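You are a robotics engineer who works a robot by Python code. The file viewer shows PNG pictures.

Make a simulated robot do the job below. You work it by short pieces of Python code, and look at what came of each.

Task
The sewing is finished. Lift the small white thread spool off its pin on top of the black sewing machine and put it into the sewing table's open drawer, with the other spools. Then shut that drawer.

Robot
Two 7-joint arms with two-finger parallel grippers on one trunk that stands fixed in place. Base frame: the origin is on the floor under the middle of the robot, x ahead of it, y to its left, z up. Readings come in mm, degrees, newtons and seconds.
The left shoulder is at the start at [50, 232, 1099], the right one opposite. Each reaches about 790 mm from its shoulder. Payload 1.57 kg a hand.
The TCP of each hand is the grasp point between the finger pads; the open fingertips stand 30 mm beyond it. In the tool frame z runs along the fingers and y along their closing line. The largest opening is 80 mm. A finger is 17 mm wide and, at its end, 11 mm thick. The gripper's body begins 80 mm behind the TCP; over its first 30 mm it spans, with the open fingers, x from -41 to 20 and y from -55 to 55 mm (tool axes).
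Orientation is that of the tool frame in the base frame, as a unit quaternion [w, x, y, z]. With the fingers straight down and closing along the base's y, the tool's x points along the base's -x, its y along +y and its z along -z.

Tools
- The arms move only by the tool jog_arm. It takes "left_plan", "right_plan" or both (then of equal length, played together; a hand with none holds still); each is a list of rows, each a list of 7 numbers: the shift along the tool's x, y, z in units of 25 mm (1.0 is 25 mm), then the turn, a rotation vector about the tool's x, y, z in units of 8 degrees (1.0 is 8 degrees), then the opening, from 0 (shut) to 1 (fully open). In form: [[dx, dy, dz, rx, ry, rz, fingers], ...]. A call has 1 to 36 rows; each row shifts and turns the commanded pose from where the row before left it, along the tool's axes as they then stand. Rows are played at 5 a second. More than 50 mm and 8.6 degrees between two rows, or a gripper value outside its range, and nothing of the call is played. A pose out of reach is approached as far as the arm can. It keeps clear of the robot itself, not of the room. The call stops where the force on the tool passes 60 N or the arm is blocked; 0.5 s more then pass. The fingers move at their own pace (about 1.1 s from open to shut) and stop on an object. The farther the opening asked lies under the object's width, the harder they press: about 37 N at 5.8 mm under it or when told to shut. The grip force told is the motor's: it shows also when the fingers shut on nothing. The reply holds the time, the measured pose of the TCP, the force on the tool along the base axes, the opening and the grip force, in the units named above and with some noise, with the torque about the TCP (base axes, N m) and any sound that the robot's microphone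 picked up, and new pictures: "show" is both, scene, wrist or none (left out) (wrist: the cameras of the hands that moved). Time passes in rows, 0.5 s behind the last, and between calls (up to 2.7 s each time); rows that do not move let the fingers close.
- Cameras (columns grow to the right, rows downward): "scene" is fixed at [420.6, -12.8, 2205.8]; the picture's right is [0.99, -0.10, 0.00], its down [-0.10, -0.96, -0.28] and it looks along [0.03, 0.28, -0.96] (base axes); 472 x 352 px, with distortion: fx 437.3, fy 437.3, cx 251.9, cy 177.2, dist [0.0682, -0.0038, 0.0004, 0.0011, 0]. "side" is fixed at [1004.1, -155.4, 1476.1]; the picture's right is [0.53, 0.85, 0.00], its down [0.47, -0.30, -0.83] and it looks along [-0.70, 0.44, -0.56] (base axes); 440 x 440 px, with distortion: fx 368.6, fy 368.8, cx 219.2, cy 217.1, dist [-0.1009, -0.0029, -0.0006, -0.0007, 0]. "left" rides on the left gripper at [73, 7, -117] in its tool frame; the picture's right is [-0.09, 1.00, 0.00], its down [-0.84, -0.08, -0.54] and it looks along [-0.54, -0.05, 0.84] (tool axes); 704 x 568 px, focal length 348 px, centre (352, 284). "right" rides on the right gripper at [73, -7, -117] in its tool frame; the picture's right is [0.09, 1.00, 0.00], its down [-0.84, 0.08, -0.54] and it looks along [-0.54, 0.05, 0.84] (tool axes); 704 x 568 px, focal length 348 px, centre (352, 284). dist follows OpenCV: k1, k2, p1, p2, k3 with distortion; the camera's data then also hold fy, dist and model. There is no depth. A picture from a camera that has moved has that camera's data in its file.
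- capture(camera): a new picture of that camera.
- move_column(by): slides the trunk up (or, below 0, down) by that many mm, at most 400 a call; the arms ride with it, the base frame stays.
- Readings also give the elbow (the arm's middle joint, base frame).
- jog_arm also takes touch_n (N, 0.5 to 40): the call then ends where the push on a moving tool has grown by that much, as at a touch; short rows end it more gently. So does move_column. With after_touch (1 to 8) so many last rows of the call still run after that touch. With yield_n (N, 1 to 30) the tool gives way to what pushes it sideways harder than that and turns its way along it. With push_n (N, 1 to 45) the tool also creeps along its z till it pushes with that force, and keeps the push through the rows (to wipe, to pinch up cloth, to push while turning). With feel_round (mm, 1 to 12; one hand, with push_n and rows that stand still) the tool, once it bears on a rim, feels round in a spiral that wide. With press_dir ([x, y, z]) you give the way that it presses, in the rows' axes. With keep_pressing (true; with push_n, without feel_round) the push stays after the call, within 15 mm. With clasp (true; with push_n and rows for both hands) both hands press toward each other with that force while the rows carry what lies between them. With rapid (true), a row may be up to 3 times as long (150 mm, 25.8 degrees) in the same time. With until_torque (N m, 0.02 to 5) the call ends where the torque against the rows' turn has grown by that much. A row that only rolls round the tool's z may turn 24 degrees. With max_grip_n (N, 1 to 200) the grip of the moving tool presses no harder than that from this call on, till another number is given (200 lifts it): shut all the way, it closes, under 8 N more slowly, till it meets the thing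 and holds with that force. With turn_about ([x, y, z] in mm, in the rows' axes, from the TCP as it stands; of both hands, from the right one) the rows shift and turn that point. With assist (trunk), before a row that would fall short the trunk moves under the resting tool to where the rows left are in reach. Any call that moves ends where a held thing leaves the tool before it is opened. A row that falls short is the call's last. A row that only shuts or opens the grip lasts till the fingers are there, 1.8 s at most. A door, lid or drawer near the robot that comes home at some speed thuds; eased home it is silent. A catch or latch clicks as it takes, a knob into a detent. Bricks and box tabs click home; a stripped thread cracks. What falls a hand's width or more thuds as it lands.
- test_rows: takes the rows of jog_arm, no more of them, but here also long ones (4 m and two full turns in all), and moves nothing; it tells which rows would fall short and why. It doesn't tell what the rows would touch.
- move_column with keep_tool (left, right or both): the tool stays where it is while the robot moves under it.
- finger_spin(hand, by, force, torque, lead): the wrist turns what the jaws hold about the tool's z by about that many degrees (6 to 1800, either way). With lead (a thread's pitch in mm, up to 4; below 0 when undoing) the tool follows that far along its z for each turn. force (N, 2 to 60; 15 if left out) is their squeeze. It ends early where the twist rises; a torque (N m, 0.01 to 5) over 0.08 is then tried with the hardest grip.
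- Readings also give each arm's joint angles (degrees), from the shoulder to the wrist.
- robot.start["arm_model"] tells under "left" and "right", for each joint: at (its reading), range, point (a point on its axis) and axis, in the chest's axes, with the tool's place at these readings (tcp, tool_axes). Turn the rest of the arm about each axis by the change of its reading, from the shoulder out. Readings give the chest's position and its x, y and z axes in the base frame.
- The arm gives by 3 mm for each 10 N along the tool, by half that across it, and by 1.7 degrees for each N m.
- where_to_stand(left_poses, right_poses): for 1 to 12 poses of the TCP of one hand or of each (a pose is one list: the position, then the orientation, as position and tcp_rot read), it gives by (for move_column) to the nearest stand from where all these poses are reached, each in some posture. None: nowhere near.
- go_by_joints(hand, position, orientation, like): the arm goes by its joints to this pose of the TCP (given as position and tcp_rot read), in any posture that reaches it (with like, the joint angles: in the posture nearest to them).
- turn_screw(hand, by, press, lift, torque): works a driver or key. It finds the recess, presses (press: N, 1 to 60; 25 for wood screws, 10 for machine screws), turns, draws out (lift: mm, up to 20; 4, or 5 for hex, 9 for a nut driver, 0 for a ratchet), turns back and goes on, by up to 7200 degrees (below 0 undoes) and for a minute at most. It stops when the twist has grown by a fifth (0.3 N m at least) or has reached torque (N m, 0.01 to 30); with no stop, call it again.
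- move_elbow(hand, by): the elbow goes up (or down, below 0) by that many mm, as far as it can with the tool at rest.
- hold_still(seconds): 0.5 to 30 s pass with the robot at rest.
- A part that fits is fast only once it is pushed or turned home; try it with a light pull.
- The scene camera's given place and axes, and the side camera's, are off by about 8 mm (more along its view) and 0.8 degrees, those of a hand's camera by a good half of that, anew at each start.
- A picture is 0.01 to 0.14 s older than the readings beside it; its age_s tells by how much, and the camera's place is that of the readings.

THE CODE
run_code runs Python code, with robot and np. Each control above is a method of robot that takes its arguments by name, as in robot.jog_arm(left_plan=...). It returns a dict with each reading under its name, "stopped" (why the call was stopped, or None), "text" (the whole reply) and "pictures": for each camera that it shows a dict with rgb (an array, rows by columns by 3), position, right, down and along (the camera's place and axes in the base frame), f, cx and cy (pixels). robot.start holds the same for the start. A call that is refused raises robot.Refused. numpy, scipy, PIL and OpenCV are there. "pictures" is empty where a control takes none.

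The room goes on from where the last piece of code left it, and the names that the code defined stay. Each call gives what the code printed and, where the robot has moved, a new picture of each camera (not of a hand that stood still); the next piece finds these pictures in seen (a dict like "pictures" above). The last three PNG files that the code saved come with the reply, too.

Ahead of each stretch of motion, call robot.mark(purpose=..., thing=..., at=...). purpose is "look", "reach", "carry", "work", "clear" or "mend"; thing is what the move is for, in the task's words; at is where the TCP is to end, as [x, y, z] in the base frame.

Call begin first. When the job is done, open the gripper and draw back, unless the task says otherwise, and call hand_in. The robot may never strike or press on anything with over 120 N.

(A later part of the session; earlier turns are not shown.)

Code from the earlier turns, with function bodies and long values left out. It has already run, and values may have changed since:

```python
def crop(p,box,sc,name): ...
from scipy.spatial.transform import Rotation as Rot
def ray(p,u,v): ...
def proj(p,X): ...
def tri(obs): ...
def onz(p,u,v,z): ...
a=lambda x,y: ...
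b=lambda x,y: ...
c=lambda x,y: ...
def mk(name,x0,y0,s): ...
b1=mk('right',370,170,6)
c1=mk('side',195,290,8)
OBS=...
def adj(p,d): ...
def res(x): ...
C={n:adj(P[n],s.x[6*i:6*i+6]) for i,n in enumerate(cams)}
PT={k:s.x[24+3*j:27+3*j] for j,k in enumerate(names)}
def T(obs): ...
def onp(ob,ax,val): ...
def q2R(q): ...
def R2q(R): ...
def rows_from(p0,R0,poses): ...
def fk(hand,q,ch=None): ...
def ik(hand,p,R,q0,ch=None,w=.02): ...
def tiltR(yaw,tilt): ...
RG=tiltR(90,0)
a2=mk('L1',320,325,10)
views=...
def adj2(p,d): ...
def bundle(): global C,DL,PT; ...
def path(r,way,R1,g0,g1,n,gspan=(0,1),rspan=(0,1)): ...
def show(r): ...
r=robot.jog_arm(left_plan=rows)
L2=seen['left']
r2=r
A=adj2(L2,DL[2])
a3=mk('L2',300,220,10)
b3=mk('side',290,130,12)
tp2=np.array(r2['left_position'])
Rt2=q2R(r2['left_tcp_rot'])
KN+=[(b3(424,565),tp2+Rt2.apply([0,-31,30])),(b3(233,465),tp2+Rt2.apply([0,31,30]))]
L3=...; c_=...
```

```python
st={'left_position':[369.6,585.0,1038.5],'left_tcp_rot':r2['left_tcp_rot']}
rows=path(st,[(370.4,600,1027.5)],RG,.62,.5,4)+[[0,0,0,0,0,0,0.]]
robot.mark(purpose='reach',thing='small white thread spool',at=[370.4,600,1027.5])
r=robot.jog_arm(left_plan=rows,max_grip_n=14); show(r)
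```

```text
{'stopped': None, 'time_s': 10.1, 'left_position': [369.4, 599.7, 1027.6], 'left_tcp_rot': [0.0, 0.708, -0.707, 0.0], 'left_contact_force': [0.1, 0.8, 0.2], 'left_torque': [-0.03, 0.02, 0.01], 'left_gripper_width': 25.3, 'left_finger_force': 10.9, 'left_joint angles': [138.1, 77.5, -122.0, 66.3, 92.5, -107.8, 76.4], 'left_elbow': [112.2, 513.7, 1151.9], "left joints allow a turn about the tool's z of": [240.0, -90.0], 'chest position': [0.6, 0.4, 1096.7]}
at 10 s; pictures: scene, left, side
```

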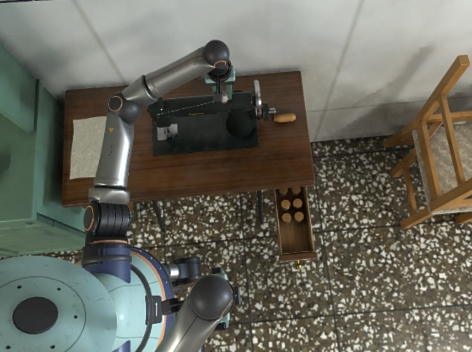

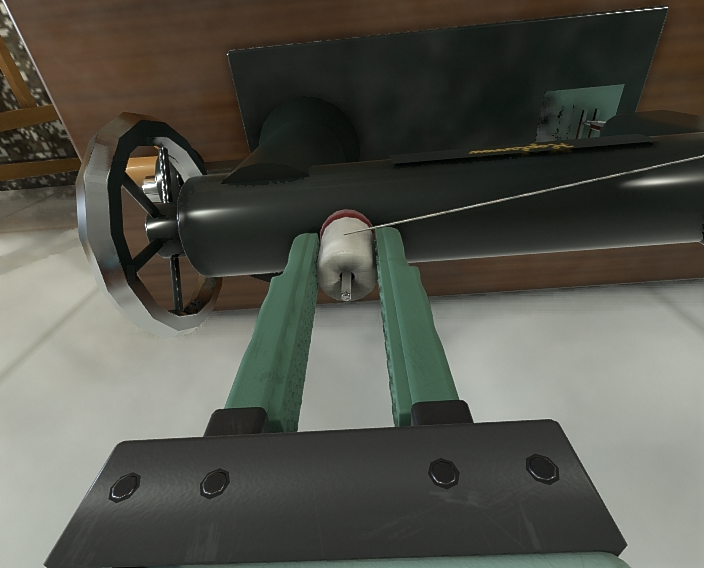

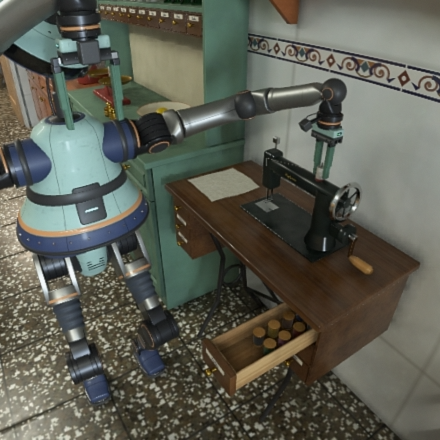

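```python
r3=r; L4=seen['left']
crop(L4,(300,200,400,310),9,'a.png')
p=np.array(r['left_position'])
rows=path(r,[p+[0,0,62]],q2R(r['left_tcp_rot']),0,0,9)
t_=robot.test_rows(left_plan=rows)['text'];print(t_)
if 'every row' in t_:
    robot.mark(purpose='carry',thing='small white thread spool',at=(p+[0,0,62]).tolist())
    r=robot.jog_arm(left_plan=rows); show(r)
    crop(r['pictures']['left'],(300,200,400,310),9,'b.png') if r['pictures'] else None
```

```text
every row is in reach
{'stopped': None, 'time_s': 12.4, 'left_position': [369.1, 599.0, 1090.5], 'left_tcp_rot': [0.002, 0.708, -0.706, -0.003], 'left_contact_force': [0.9, 0.0, 0.4], 'left_torque': [0.0, 0.02, 0.02], 'left_gripper_width': 25.3, 'left_finger_force': 11.2, 'left_joint angles': [142.5, 70.3, -122.0, 57.3, 93.4, -114.2, 72.9], 'left_elbow': [130.2, 503.8, 1186.4], "left joints allow a turn about the tool's z of": [240.0, -100.0], 'chest position': [-0.0, 0.6, 1099.4]}
at 12 s; pictures: scene, left, side, a.png
```

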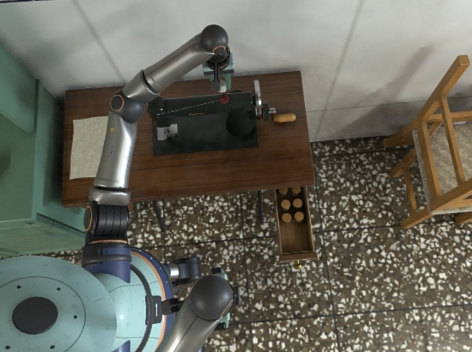

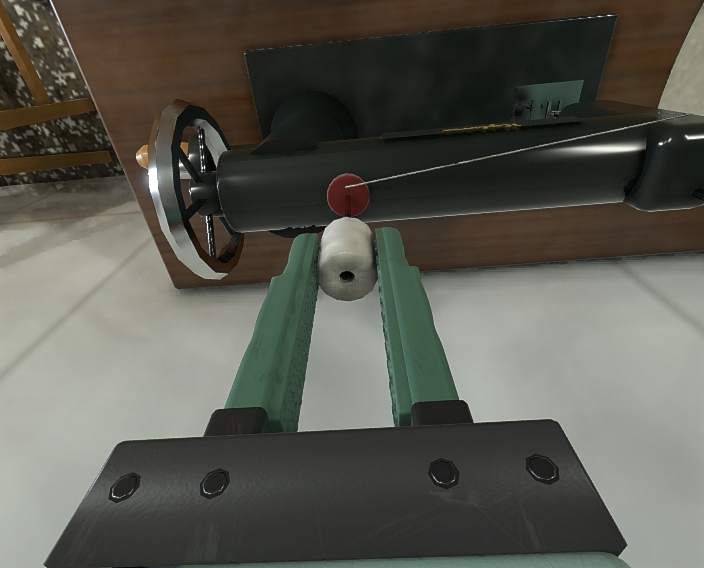

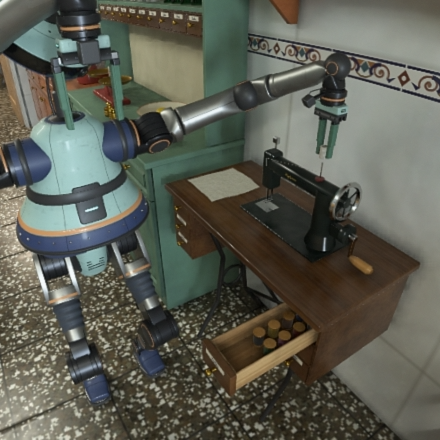

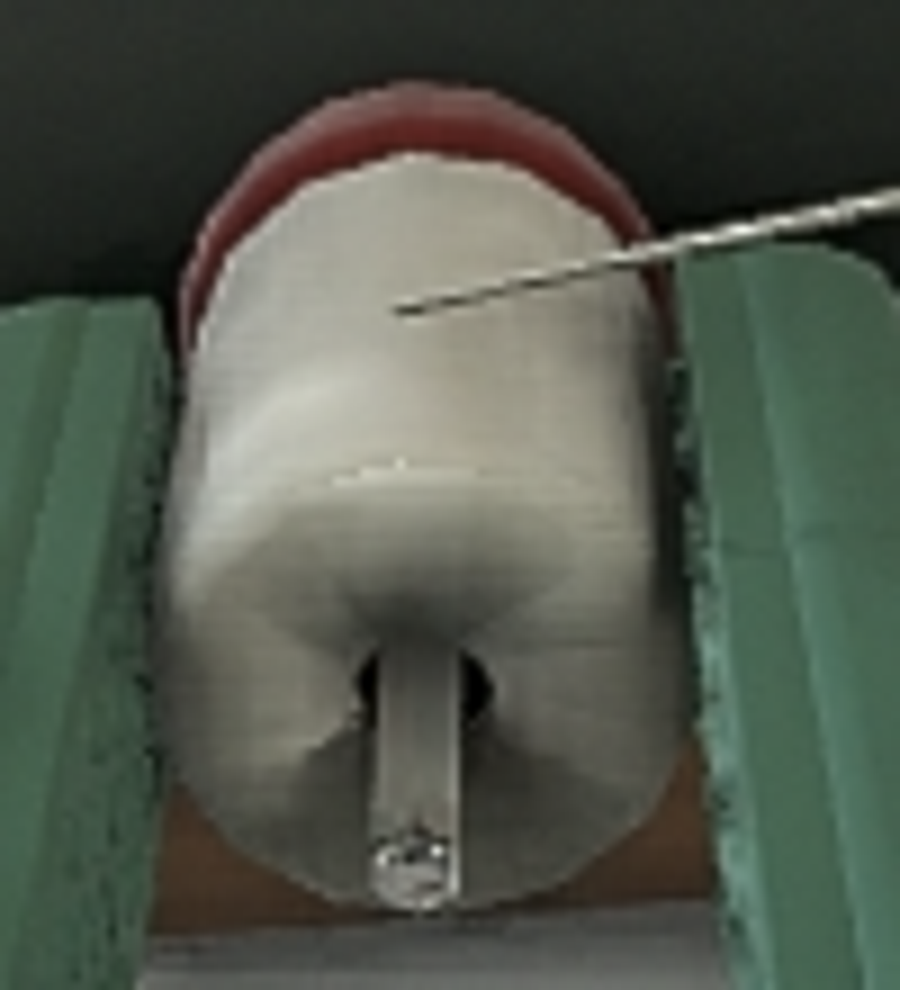

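```python
rows=path(r,[(388,520,1088),(462,380,1020),(548,240,885),(564,215,795)],RG,0,0,18)
t_=robot.test_rows(left_plan=rows)['text'];print(t_, max(np.linalg.norm(x[:3]) for x in rows)*25)
if 'every row' in t_:
    robot.mark(purpose='carry',thing='small white thread spool',at=[564,215,712])
    r=robot.jog_arm(left_plan=rows); show(r)
```

```text
every row is in reach 48.9093633408927
{'stopped': None, 'time_s': 16.5, 'left_position': [564.8, 214.1, 794.6], 'left_tcp_rot': [-0.002, 0.707, -0.707, 0.0], 'left_contact_force': [-0.6, -0.2, -0.3], 'left_torque': [-0.02, 0.0, -0.01], 'left_gripper_width': 25.3, 'left_finger_force': 10.8, 'left_joint angles': [94.2, 23.6, -120.8, 59.5, 109.0, -67.3, 121.1], 'left_elbow': [326.8, 334.8, 1108.0], "left joints allow a turn about the tool's z of": [290.0, -60.0], 'chest position': [0.7, 0.8, 1098.7]}
at 16 s; pictures: scene, left, side
```

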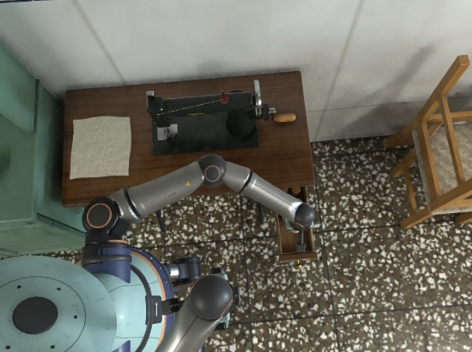

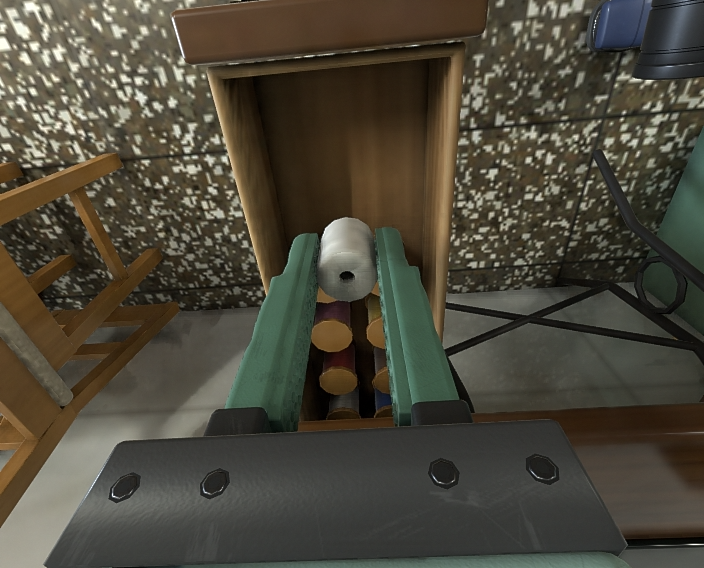

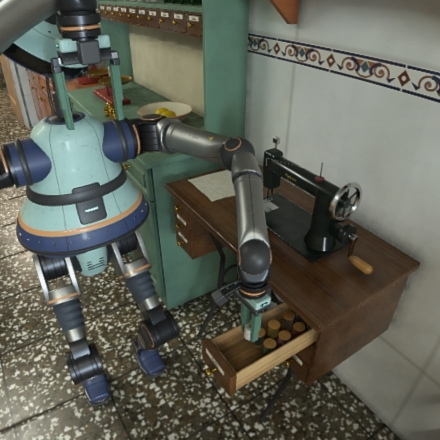

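```python
r5=r; L5=seen['left']; views['L5']=('left',L5)
OBS['s4'].append(('L5',331,335)); OBS['s6'].append(('L5',338.5,381))
OBS['dNF'].append(('L5',457,51)); OBS['dFF'].append(('L5',216,73))
bundle()
for z in (735,731): print(z,'inner corners',onp(('L5',221,78),2,z),onp(('L5',451,57),2,z),onp(('L5',440,320),2,z))
for z in (680,672,664): print(z,'floor corners',onp(('L5',252,77),2,z),onp(('L5',429,61),2,z),onp(('L5',285,240),2,z),onp(('L5',421,260),2,z))
for z in (744,739): print(z,'front',onp(('L5',186,64),2,z),onp(('L5',484,36),2,z),onp(('L5',172,15),2,z))
print('s1 bottom',onp(c1(510,410),0,PT['s1'][0]),onp(c1(510,410),1,PT['s1'][1]))
print('lower drawer front',[onp(c1(915,605),0,x) for x in (620,626,632)])
print('lower knob',onp(c1(738,587),0,PT['knob'][0]))
print('right cam pedestal',[onp(b1(748,42),0,x) for x in (495,502)],[onp(b1(808,105),0,x) for x in (495,502)],[onp(b1(897,188),0,x) for x in (495,502)])
crop(L5,(160,0,500,140),3,'a.png')
```

```text
42.34300706658151
[[-0.51 -3.23 -7.91 -0.08 -0.95 -0.35]
 [ 1.11 -1.29 -1.79  0.07  0.47  0.2 ]
 [ 0.09  0.15 -1.85 -0.23  0.36 -0.13]
 [ 2.09 -0.98  4.11  0.26 -0.19  0.62]]
spool_top [ 372.   602.3 1022.7] [0.4, 1.1, 0.2, 0.6, 1.3]
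pin_top [ 372.3  602.7 1035.8] [0.8, 1.1, 1.1, 1.0, 2.1]
spool_bot [372.2 602.2 988.8] [0.2, 0.8, 0.7, 1.0, 1.1]
tFR [646.1 366.2 770.9] [1.8, 0.6, 2.0, 1.7, 2.4]
tBR [648.5 789.8 774.7] [0.2, 0.2]
s1 [543.5 265.6 714.9] [0.4, 0.5, 0.3, 0.2]
s2 [586.2 266.  715.6] [0.5, 0.2, 0.5]
s3 [545.3 313.3 715.5] [0.7, 0.4, 0.2, 0.2]
s4 [588.  313.4 715.8] [0.5, 0.2, 0.3, 0.6, 0.5]
s5 [543.  366.2 714.9] [0.1, 0.1]
s6 [587.6 362.5 717. ] [0.5, 0.6, 0.8]
knob [566.2  98.9 701.9] [2.3, 1.0, 1.5]
dNF [512.  142.4 731.8] [1.1, 0.4, 0.4, 1.2, 0.6]
dFF [618.7 141.6 731.9] [2.1, 1.4, 0.3, 2.9, 0.4]
frontFar [625.6 119.9 740.7] [1.9, 0.4, 1.6]
frontNear [502.7 120.4 738.7] [0.8, 1.2, 0.9]
plateFR [468.7 513.  782.5] [1.1, 0.3, 0.9, 1.6, 1.8, 1.3]
crank [605.  599.9 805.8] [1.4, 0.9, 0.8, 1.6]
735 inner corners [616.  143.6 735. ] [515.3 144.3 735. ] [512.3 290.1 735. ]
731 inner corners [617.3 143.6 731. ] [514.3 144.4 731. ] [511.2 293.4 731. ]
680 floor corners [615.8 145.6 680. ] [514.3 146.4 680. ] [616.5 249.6 680. ] [515.8 275.4 680. ]
672 floor corners [617.7 145.7 672. ] [512.8 146.6 672. ] [618.5 253.4 672. ] [514.3 280.  672. ]
664 floor corners [619.7 145.9 664. ] [511.3 146.8 664. ] [620.5 257.1 664. ] [512.9 284.6 664. ]
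744 front [625.9 137.3 744. ] [504.9 138.2 744. ] [625.8 121.3 744. ]
739 front [627.9 137.2 739. ] [503.3 138.1 739. ] [627.8 120.7 739. ]
s1 bottom [543.5 267.2 676. ] [545.3 265.6 679. ]
lower drawer front [array([620. , 403.6, 548.3]), array([626. , 394.9, 562.8]), array([632. , 386.2, 577.3])]
lower knob [566.2 369.8 522. ]
right cam pedestal [array([495. , 385.9, 499.8]), array([502. , 398.4, 470.9])] [array([495. , 377.6, 591. ]), array([502. , 389.7, 565. ])] [array([495. , 372.5, 688.7]), array([502. , 384.5, 665.8])]
at 16 s; pictures: a.png
```

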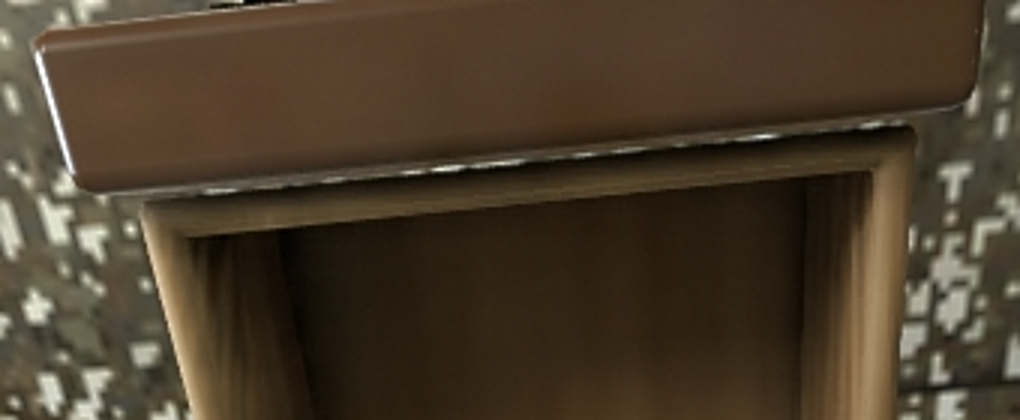

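```python
robot.mark(purpose='carry',thing='small white thread spool',at=[565.3,217,712])
r=robot.jog_arm(left_plan=path(r5,[(565.3,217,728)],RG,0,0,5)); show(r)
if r['stopped'] is None:
    r=robot.jog_arm(left_plan=[[0,0,2/25,0,0,0,0]]*16,touch_n=2.5); show(r)
```

```text
{'stopped': None, 'time_s': 17.9, 'left_position': [565.1, 217.8, 729.1], 'left_tcp_rot': [-0.001, 0.707, -0.707, 0.0], 'left_contact_force': [-0.3, 0.1, -0.7], 'left_torque': [0.01, -0.01, 0.0], 'left_gripper_width': 25.3, 'left_finger_force': 11.2, 'left_joint angles': [85.8, 20.2, -122.0, 51.6, 108.8, -61.7, 117.8], 'left_elbow': [330.3, 316.4, 1066.7], "left joints allow a turn about the tool's z of": [290.0, -60.0], 'chest position': [0.8, 0.8, 1099.1]}
{'stopped': "stopped in row 10 (left hand): the force on the tool changed by as much as was asked; the commanded pose now lies on the row's line, as far along as the tool got", 'time_s': 20.4, 'left_position': [566.7, 216.5, 712.5], 'left_tcp_rot': [0.002, -0.707, 0.708, 0.0], 'left_contact_force': [0.6, 0.2, 0.9], 'left_torque': [-0.02, 0.0, 0.01], 'left_gripper_width': 25.3, 'left_finger_force': 11.0, 'left_joint angles': [83.1, 18.9, -121.3, 48.3, 108.5, -60.9, 116.4], 'left_elbow': [333.0, 312.2, 1054.4], "left joints allow a turn about the tool's z of": [290.0, -60.0], 'chest position': [0.7, 0.8, 1099.0]}
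at 20 s; pictures: scene, left, side
```

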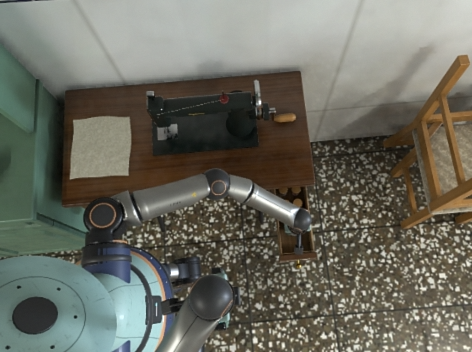

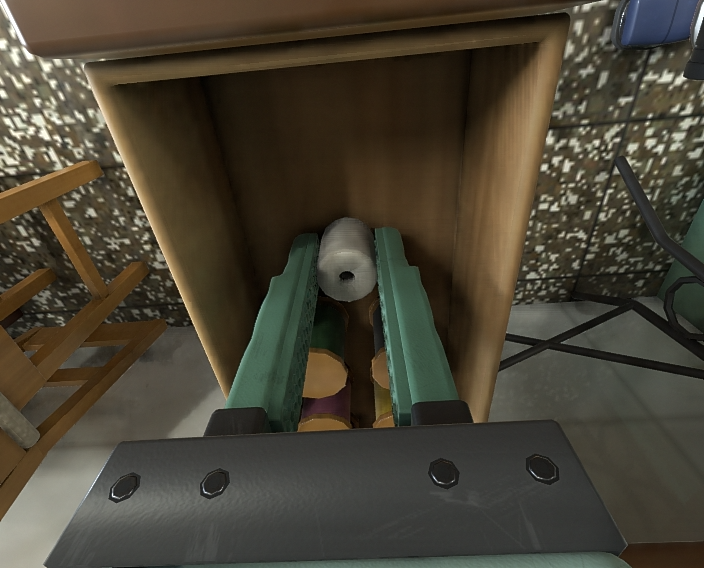

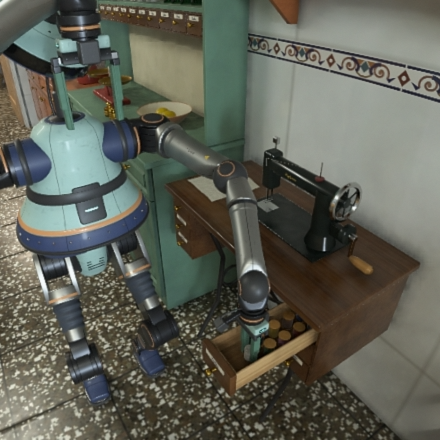

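```python
r6=r; p=np.array(r['left_position'])
rows=[[0,0,0,0,0,0,.52]]+path(r6,[p+[0,0,40],(566,200,793)],RG,.52,.52,6)
robot.mark(purpose='clear',thing='small white thread spool',at=[566,200,793])
r=robot.jog_arm(left_plan=rows); show(r)
```

```text
{'stopped': None, 'time_s': 22.5, 'left_position': [564.9, 202.5, 792.5], 'left_tcp_rot': [0.003, 0.707, -0.707, 0.0], 'left_contact_force': [0.9, -0.1, 0.7], 'left_torque': [-0.02, -0.02, 0.0], 'left_gripper_width': 41.4, 'left_finger_force': 0.1, 'left_joint angles': [92.7, 22.3, -118.5, 58.3, 107.8, -68.4, 121.9], 'left_elbow': [330.6, 328.8, 1101.0], "left joints allow a turn about the tool's z of": [290.0, -50.0], 'chest position': [0.7, 0.8, 1099.1]}
at 22 s; pictures: scene, left, side
```

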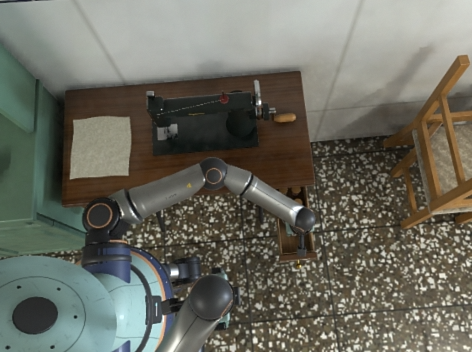

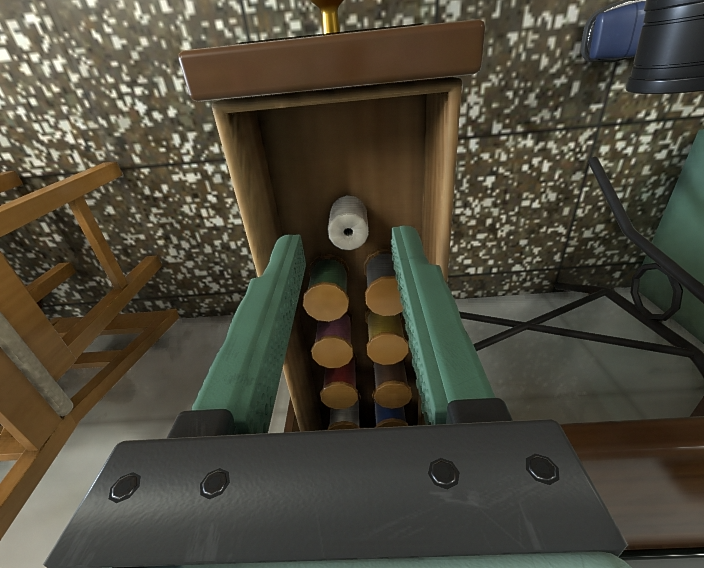

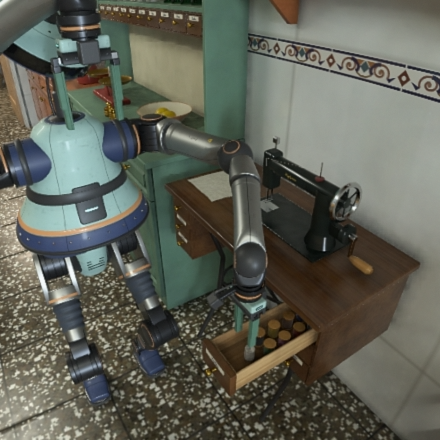

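```python
r7=r; L7=seen['left']; C['L7']=adj2(L7,DL[2])
print('knob stem',onp(('L7',330,20),2,702),onp(('L7',328,6),2,702))
for tx,ty in ((18,10),(18,15),(15,15),(18,20)):
    RP=Rot.from_euler('x',tx,degrees=True)*Rot.from_euler('y',-ty,degrees=True)*RG
    off=RP.apply([-8.5,0,19]); pre=np.array([565.5,72,697])-off; end=np.array([565.5,375,697])-off
    rows=path(r7,[(562,120,790),(560,66,765),pre],RP,.52,0,10,gspan=(0,.8))
    d=RP.inv().apply(end-pre)/25
    print(tx,ty,pre.round(1),ik('left',pre,RP,np.array(r7['left_joint angles']))[0].round(0),ik('left',end,RP,np.array(r7['left_joint angles']))[0].round(0),robot.test_rows(left_plan=rows+[[*d,0,0,0,0]])['text'])
```

```text
knob stem [566.7 111.5 702. ] [567.  106.2 702. ]
18 10 [562.2  58.1 712.2] [  80.  -12. -129.   36.   95.  -68.  142.] [  89.   32. -132.   63.   86.  -53.  129.] every row is in reach
18 15 [560.6  58.2 711.8] [  83.   -9. -130.   47.   89.  -64.  151.] [  89.   35. -132.   70.   77.  -50.  136.] every row is in reach
15 15 [560.6  59.  712.5] [  84.   -6. -129.   50.   88.  -62.  152.] [  89.   37. -131.   70.   79.  -48.  133.] every row is in reach
18 20 [559.   58.4 711.4] [  85.   -7. -131.   54.   81.  -62.  159.] [  88.   39. -130.   75.   66.  -48.  143.] every row is in reach
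at 22 s; pictures: scene, side
```

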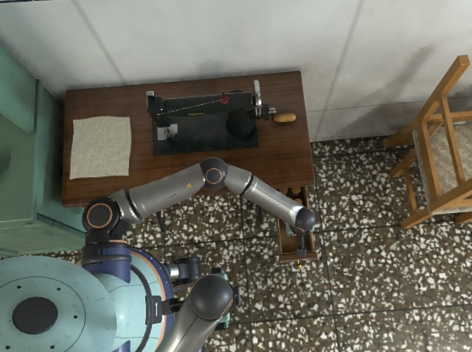

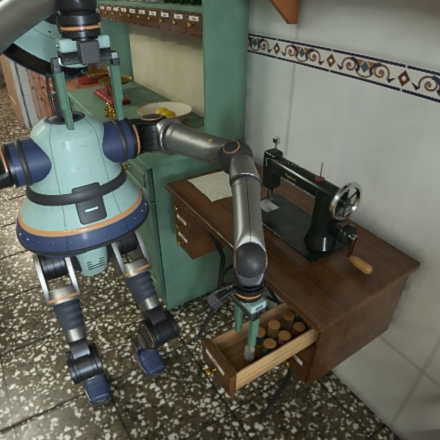

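```python
RP=Rot.from_euler('x',18,degrees=True)*Rot.from_euler('y',-10,degrees=True)*RG
off=RP.apply([-8.5,0,19]); pre=np.array([566,72,697])-off
rows=path(r7,[(563,120,790),(562,66,765),pre],RP,.52,0,10,gspan=(0,.75))
robot.mark(purpose='reach',thing="sewing table's open drawer",at=pre.tolist())
r=robot.jog_arm(left_plan=rows); show(r)
```

```text
{'stopped': None, 'time_s': 25.3, 'left_position': [563.5, 58.1, 710.4], 'left_tcp_rot': [0.174, -0.686, 0.705, 0.048], 'left_contact_force': [1.1, 0.4, -0.7], 'left_torque': [-0.01, 0.01, 0.01], 'left_gripper_width': 0.0, 'left_finger_force': 2.9, 'left_joint angles': [77.6, -10.5, -120.6, 34.5, 85.5, -70.7, 141.1], 'left_elbow': [330.6, 163.5, 1024.6], "left joints allow a turn about the tool's z of": [310.0, -30.0], 'chest position': [0.7, 0.8, 1098.9]}
at 25 s; pictures: scene, left, side
```

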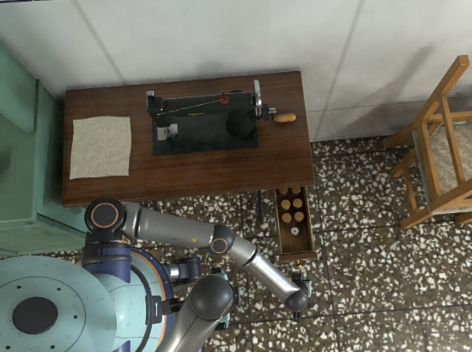

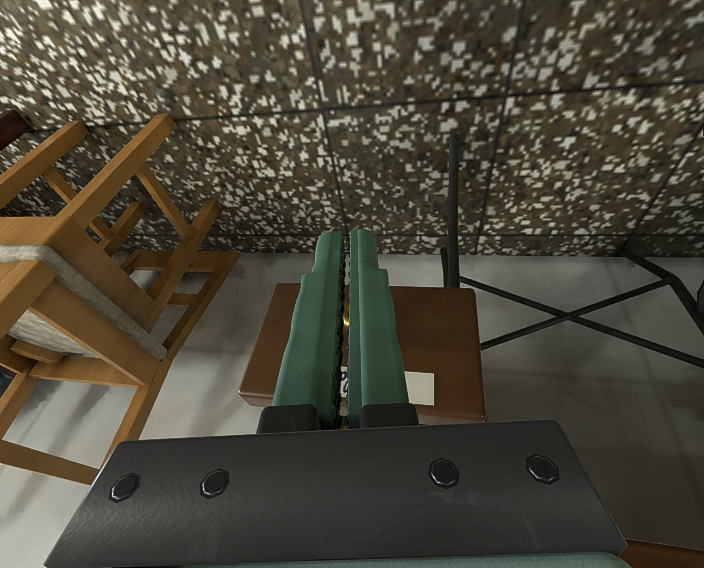

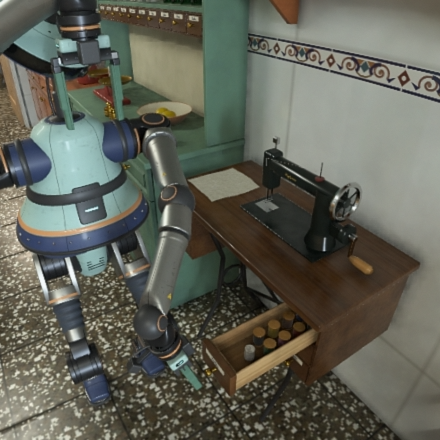

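```python
r8=r
dy=RP.inv().apply([0,1,0])/25
steps=[5]*6+[6,8,10,12]+[12]*13+[10,8,6,5]
rows=[[*(float(v) for v in dy*s_),0,0,0,0] for s_ in steps]
robot.mark(purpose='work',thing="sewing table's open drawer",at=[563,350,711])
r=robot.jog_arm(left_plan=rows); print(r['text'])
```

```text
time_s: 31.0
left_position: [563.0, 309.0, 711.8]
left_tcp_rot: [0.172, -0.686, 0.706, 0.047]
left_contact_force: [-0.4, -0.9, 0.0]
left_torque: [-0.06, 0.03, 0.0]
left_gripper_width: 0.0
left_finger_force: 2.7
left_joint angles: [83.6, 29.1, -120.9, 63.8, 76.9, -60.4, 134.0]
left_elbow: [314.3, 357.2, 1060.6]
right_position: [347.8, 4.2, 1286.3]
right_tcp_rot: [0.001, 0.0, 1.0, 0.001]
right_contact_force: [-0.1, 0.0, -1.1]
right_torque: [0.04, -0.03, -0.04]
right_gripper_width: 79.8
right_finger_force: 0.1
right_joint angles: [155.1, -5.9, -119.1, 45.9, -20.8, 114.9, -129.8]
right_elbow: [180.5, -184.9, 1361.6]
left joints allow a turn about the tool's z of: [300.0, -40.0]
trunk travel left (down, up): [-267.0, 175.0]
chest position: [-0.3, 0.5, 1099.4]
chest axes: [[1.0, 0.0, 0.0], [0.0, 1.0, 0.0], [0.0, 0.0, 1.0]]
at 31 s; pictures: scene, left, side
```

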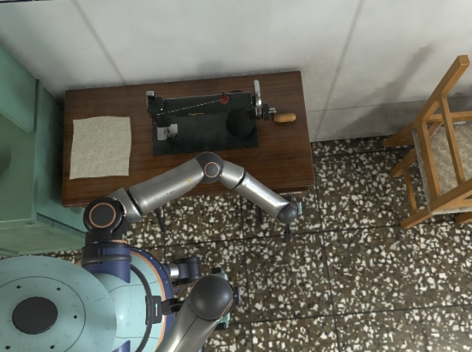

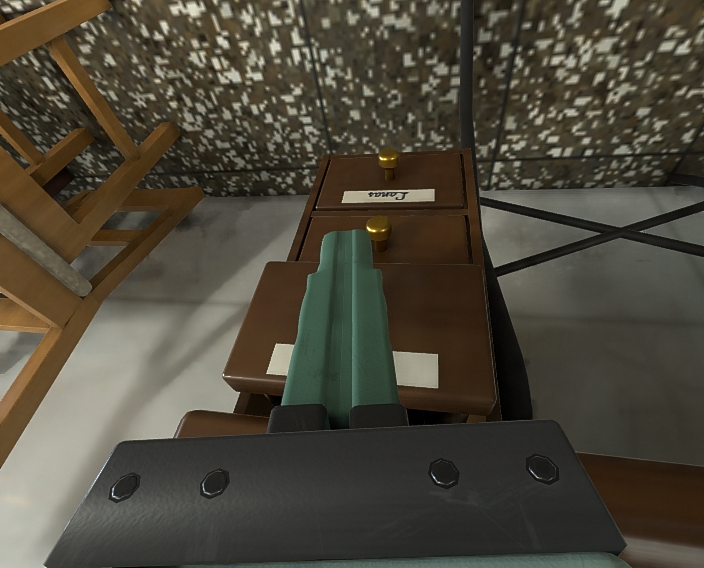

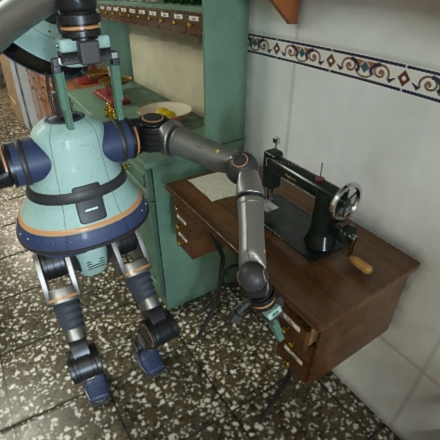

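```python
steps=[4]*5+[2.5]*14
rows=[[*(float(v) for v in dy*s_),0,0,0,0] for s_ in steps]
robot.mark(purpose='work',thing="sewing table's open drawer",at=[563,347,711])
r=robot.jog_arm(left_plan=rows,touch_n=9); print(r['text'])
```

```text
time_s: 34.9
left_position: [564.9, 349.2, 710.5]
left_tcp_rot: [0.171, -0.686, 0.706, 0.046]
left_contact_force: [-0.4, -0.7, 0.5]
left_torque: [-0.02, -0.01, 0.01]
left_gripper_width: 0.0
left_finger_force: 2.5
left_joint angles: [82.7, 33.5, -119.4, 62.2, 77.0, -58.6, 128.4]
left_elbow: [302.7, 380.4, 1057.6]
right_position: [347.7, 4.1, 1286.4]
right_tcp_rot: [0.001, 0.0, 1.0, 0.001]
right_contact_force: [0.3, -0.2, -0.1]
right_torque: [0.01, 0.04, 0.0]
right_gripper_width: 79.8
right_finger_force: 0.1
right_joint angles: [155.1, -5.9, -119.1, 45.9, -20.8, 114.9, -129.8]
right_elbow: [180.5, -184.9, 1361.6]
left joints allow a turn about the tool's z of: [300.0, -40.0]
trunk travel left (down, up): [-268.0, 175.0]
chest position: [-0.3, 0.4, 1099.4]
chest axes: [[1.0, 0.0, 0.0], [0.0, 1.0, 0.0001], [0.0, -0.0001, 1.0]]
stopped in row 17 (left hand): the force on the tool changed by as much as was asked; the commanded pose now lies on the row's line, as far along as the tool got
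at 35 s; pictures: scene, left, side
```

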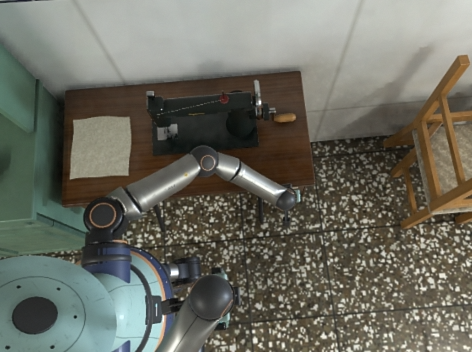

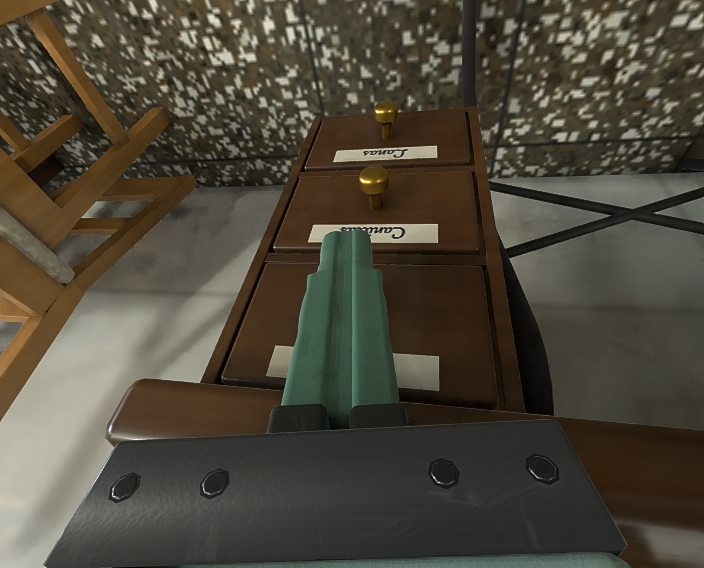

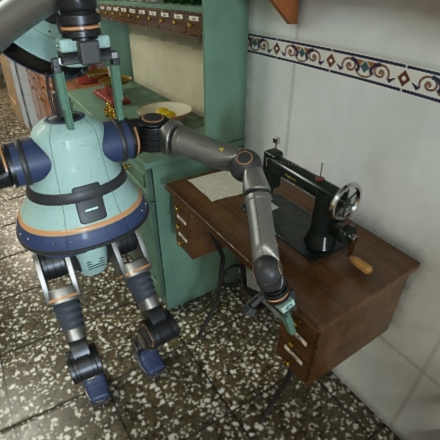

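```python
r9=r; L9=seen['left']; crop(L9,(180,90,560,430),3,'a.png')
rows=path(r9,[(563,305,718),(555,235,790)],RP,0,1,8,gspan=(.12,1))
robot.mark(purpose='clear',thing="sewing table's open drawer",at=[555,235,790])
r=robot.jog_arm(left_plan=rows,show='both'); show(r)
crop(robot.capture(camera='side')['pictures']['side'],(170,120,430,400),4,'b.png')
```

```text
{'stopped': None, 'time_s': 36.9, 'left_position': [555.0, 235.1, 791.8], 'left_tcp_rot': [0.172, -0.684, 0.707, 0.052], 'left_contact_force': [0.3, -0.6, -0.3], 'left_torque': [-0.02, -0.01, -0.01], 'left_gripper_width': 79.8, 'left_finger_force': 0.1, 'left_joint angles': [92.2, 25.9, -116.7, 74.5, 78.7, -73.3, 141.6], 'left_elbow': [322.6, 345.6, 1101.1], "left joints allow a turn about the tool's z of": [310.0, -30.0], 'chest position': [-0.3, 0.5, 1099.9]}
at 37 s; pictures: scene, left, side, a.png, b.png
```

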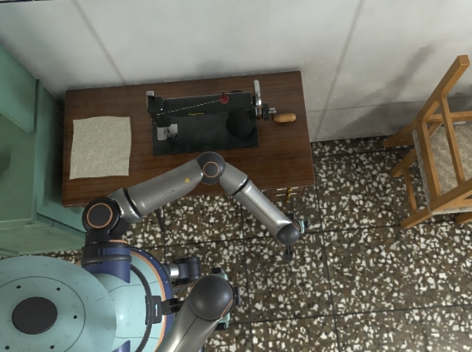

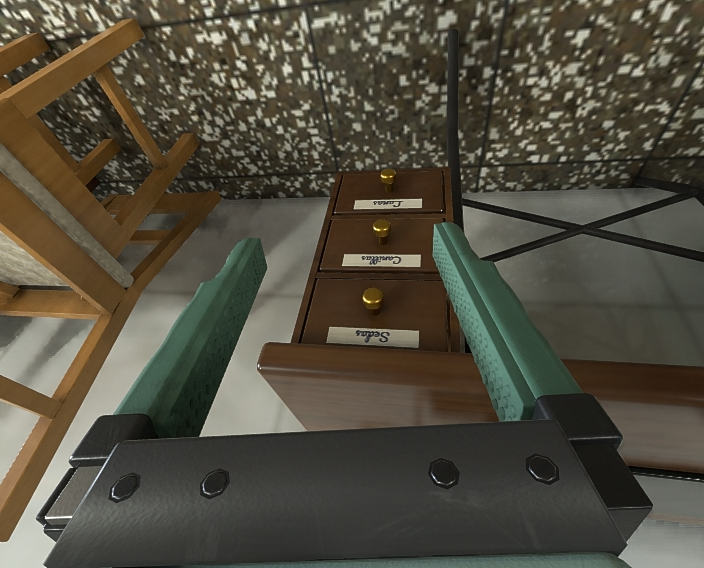

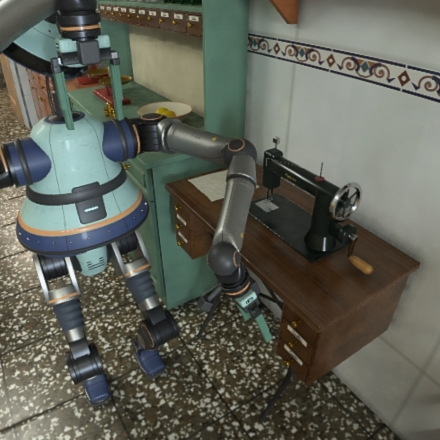

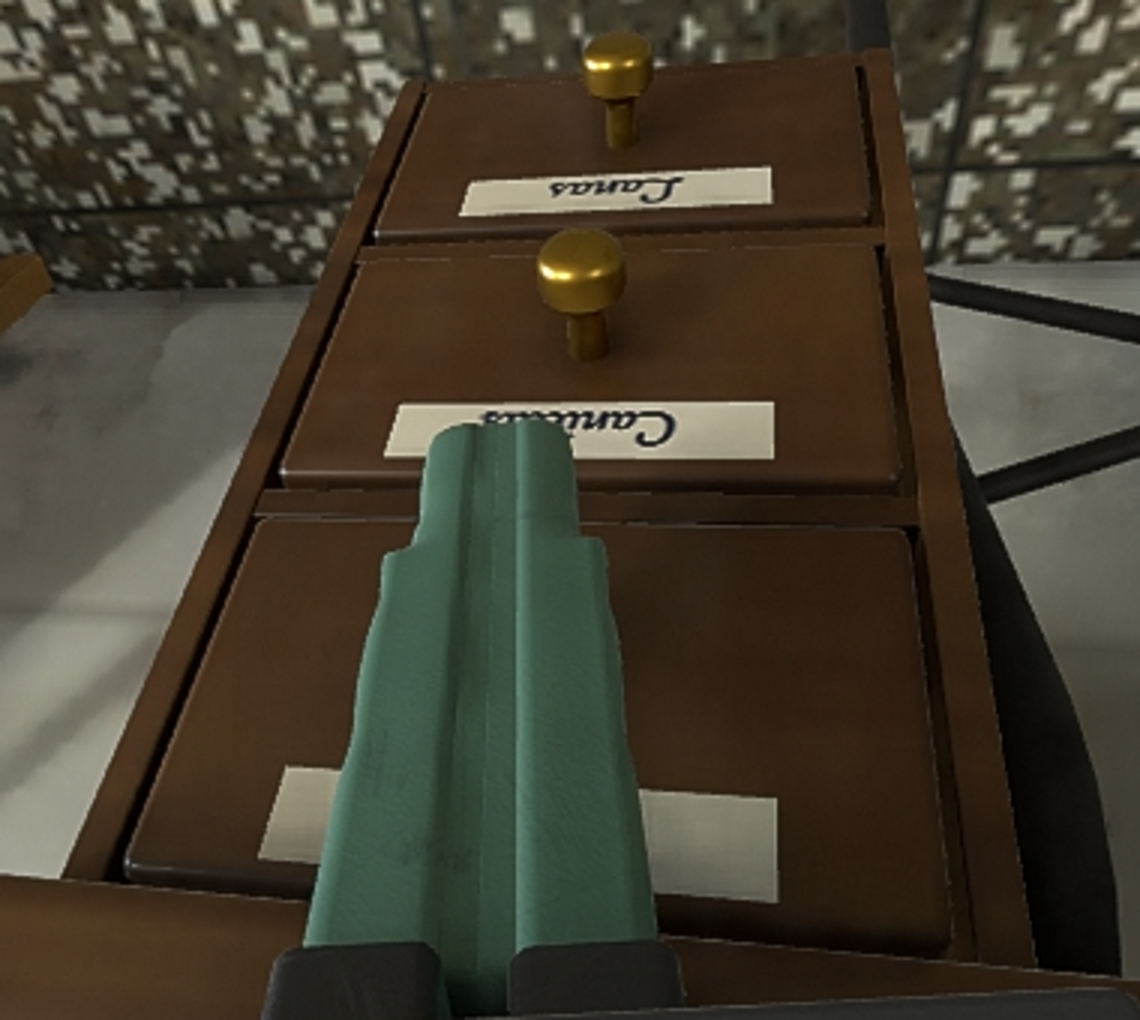

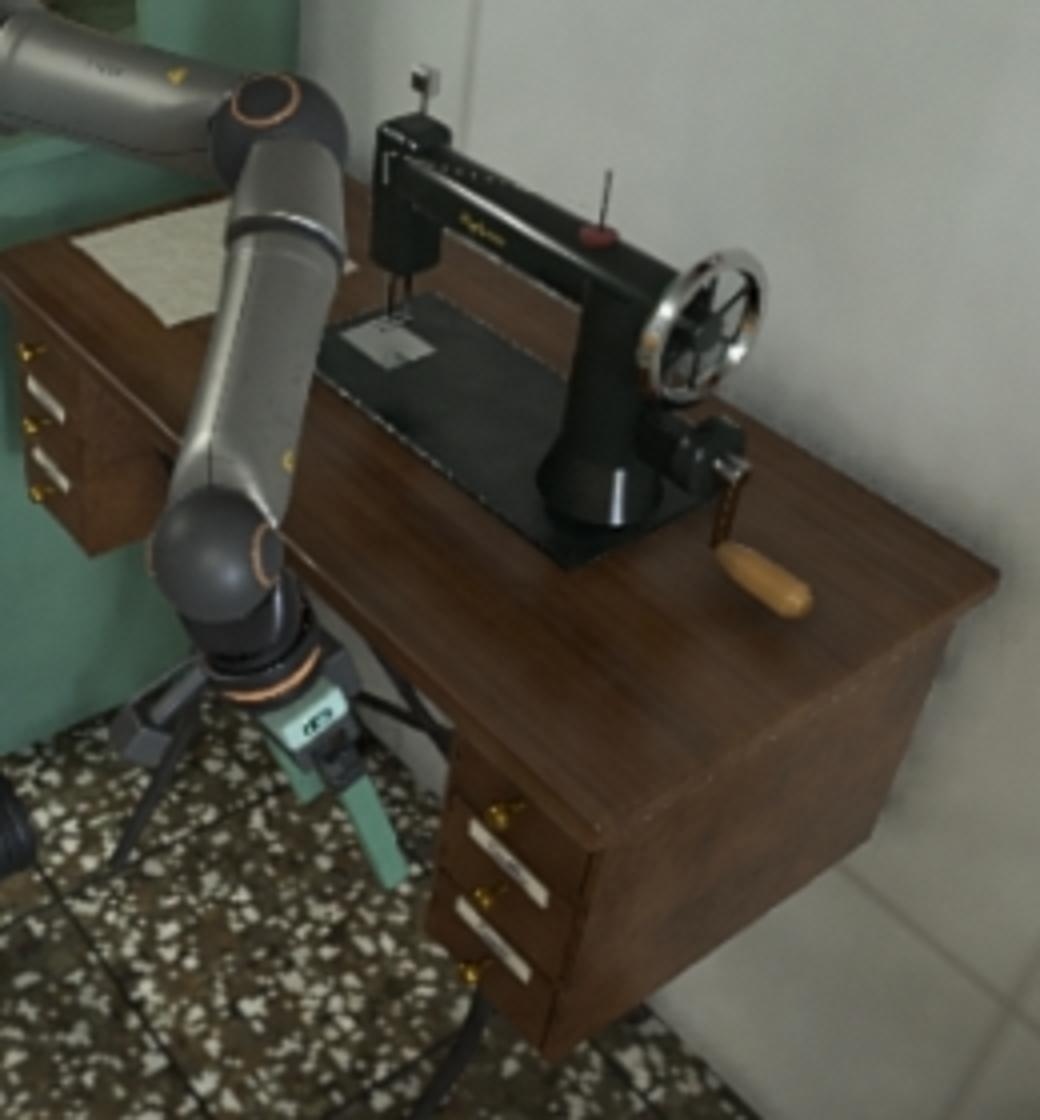

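Request:
hand_in()

```text
Handed in.
```

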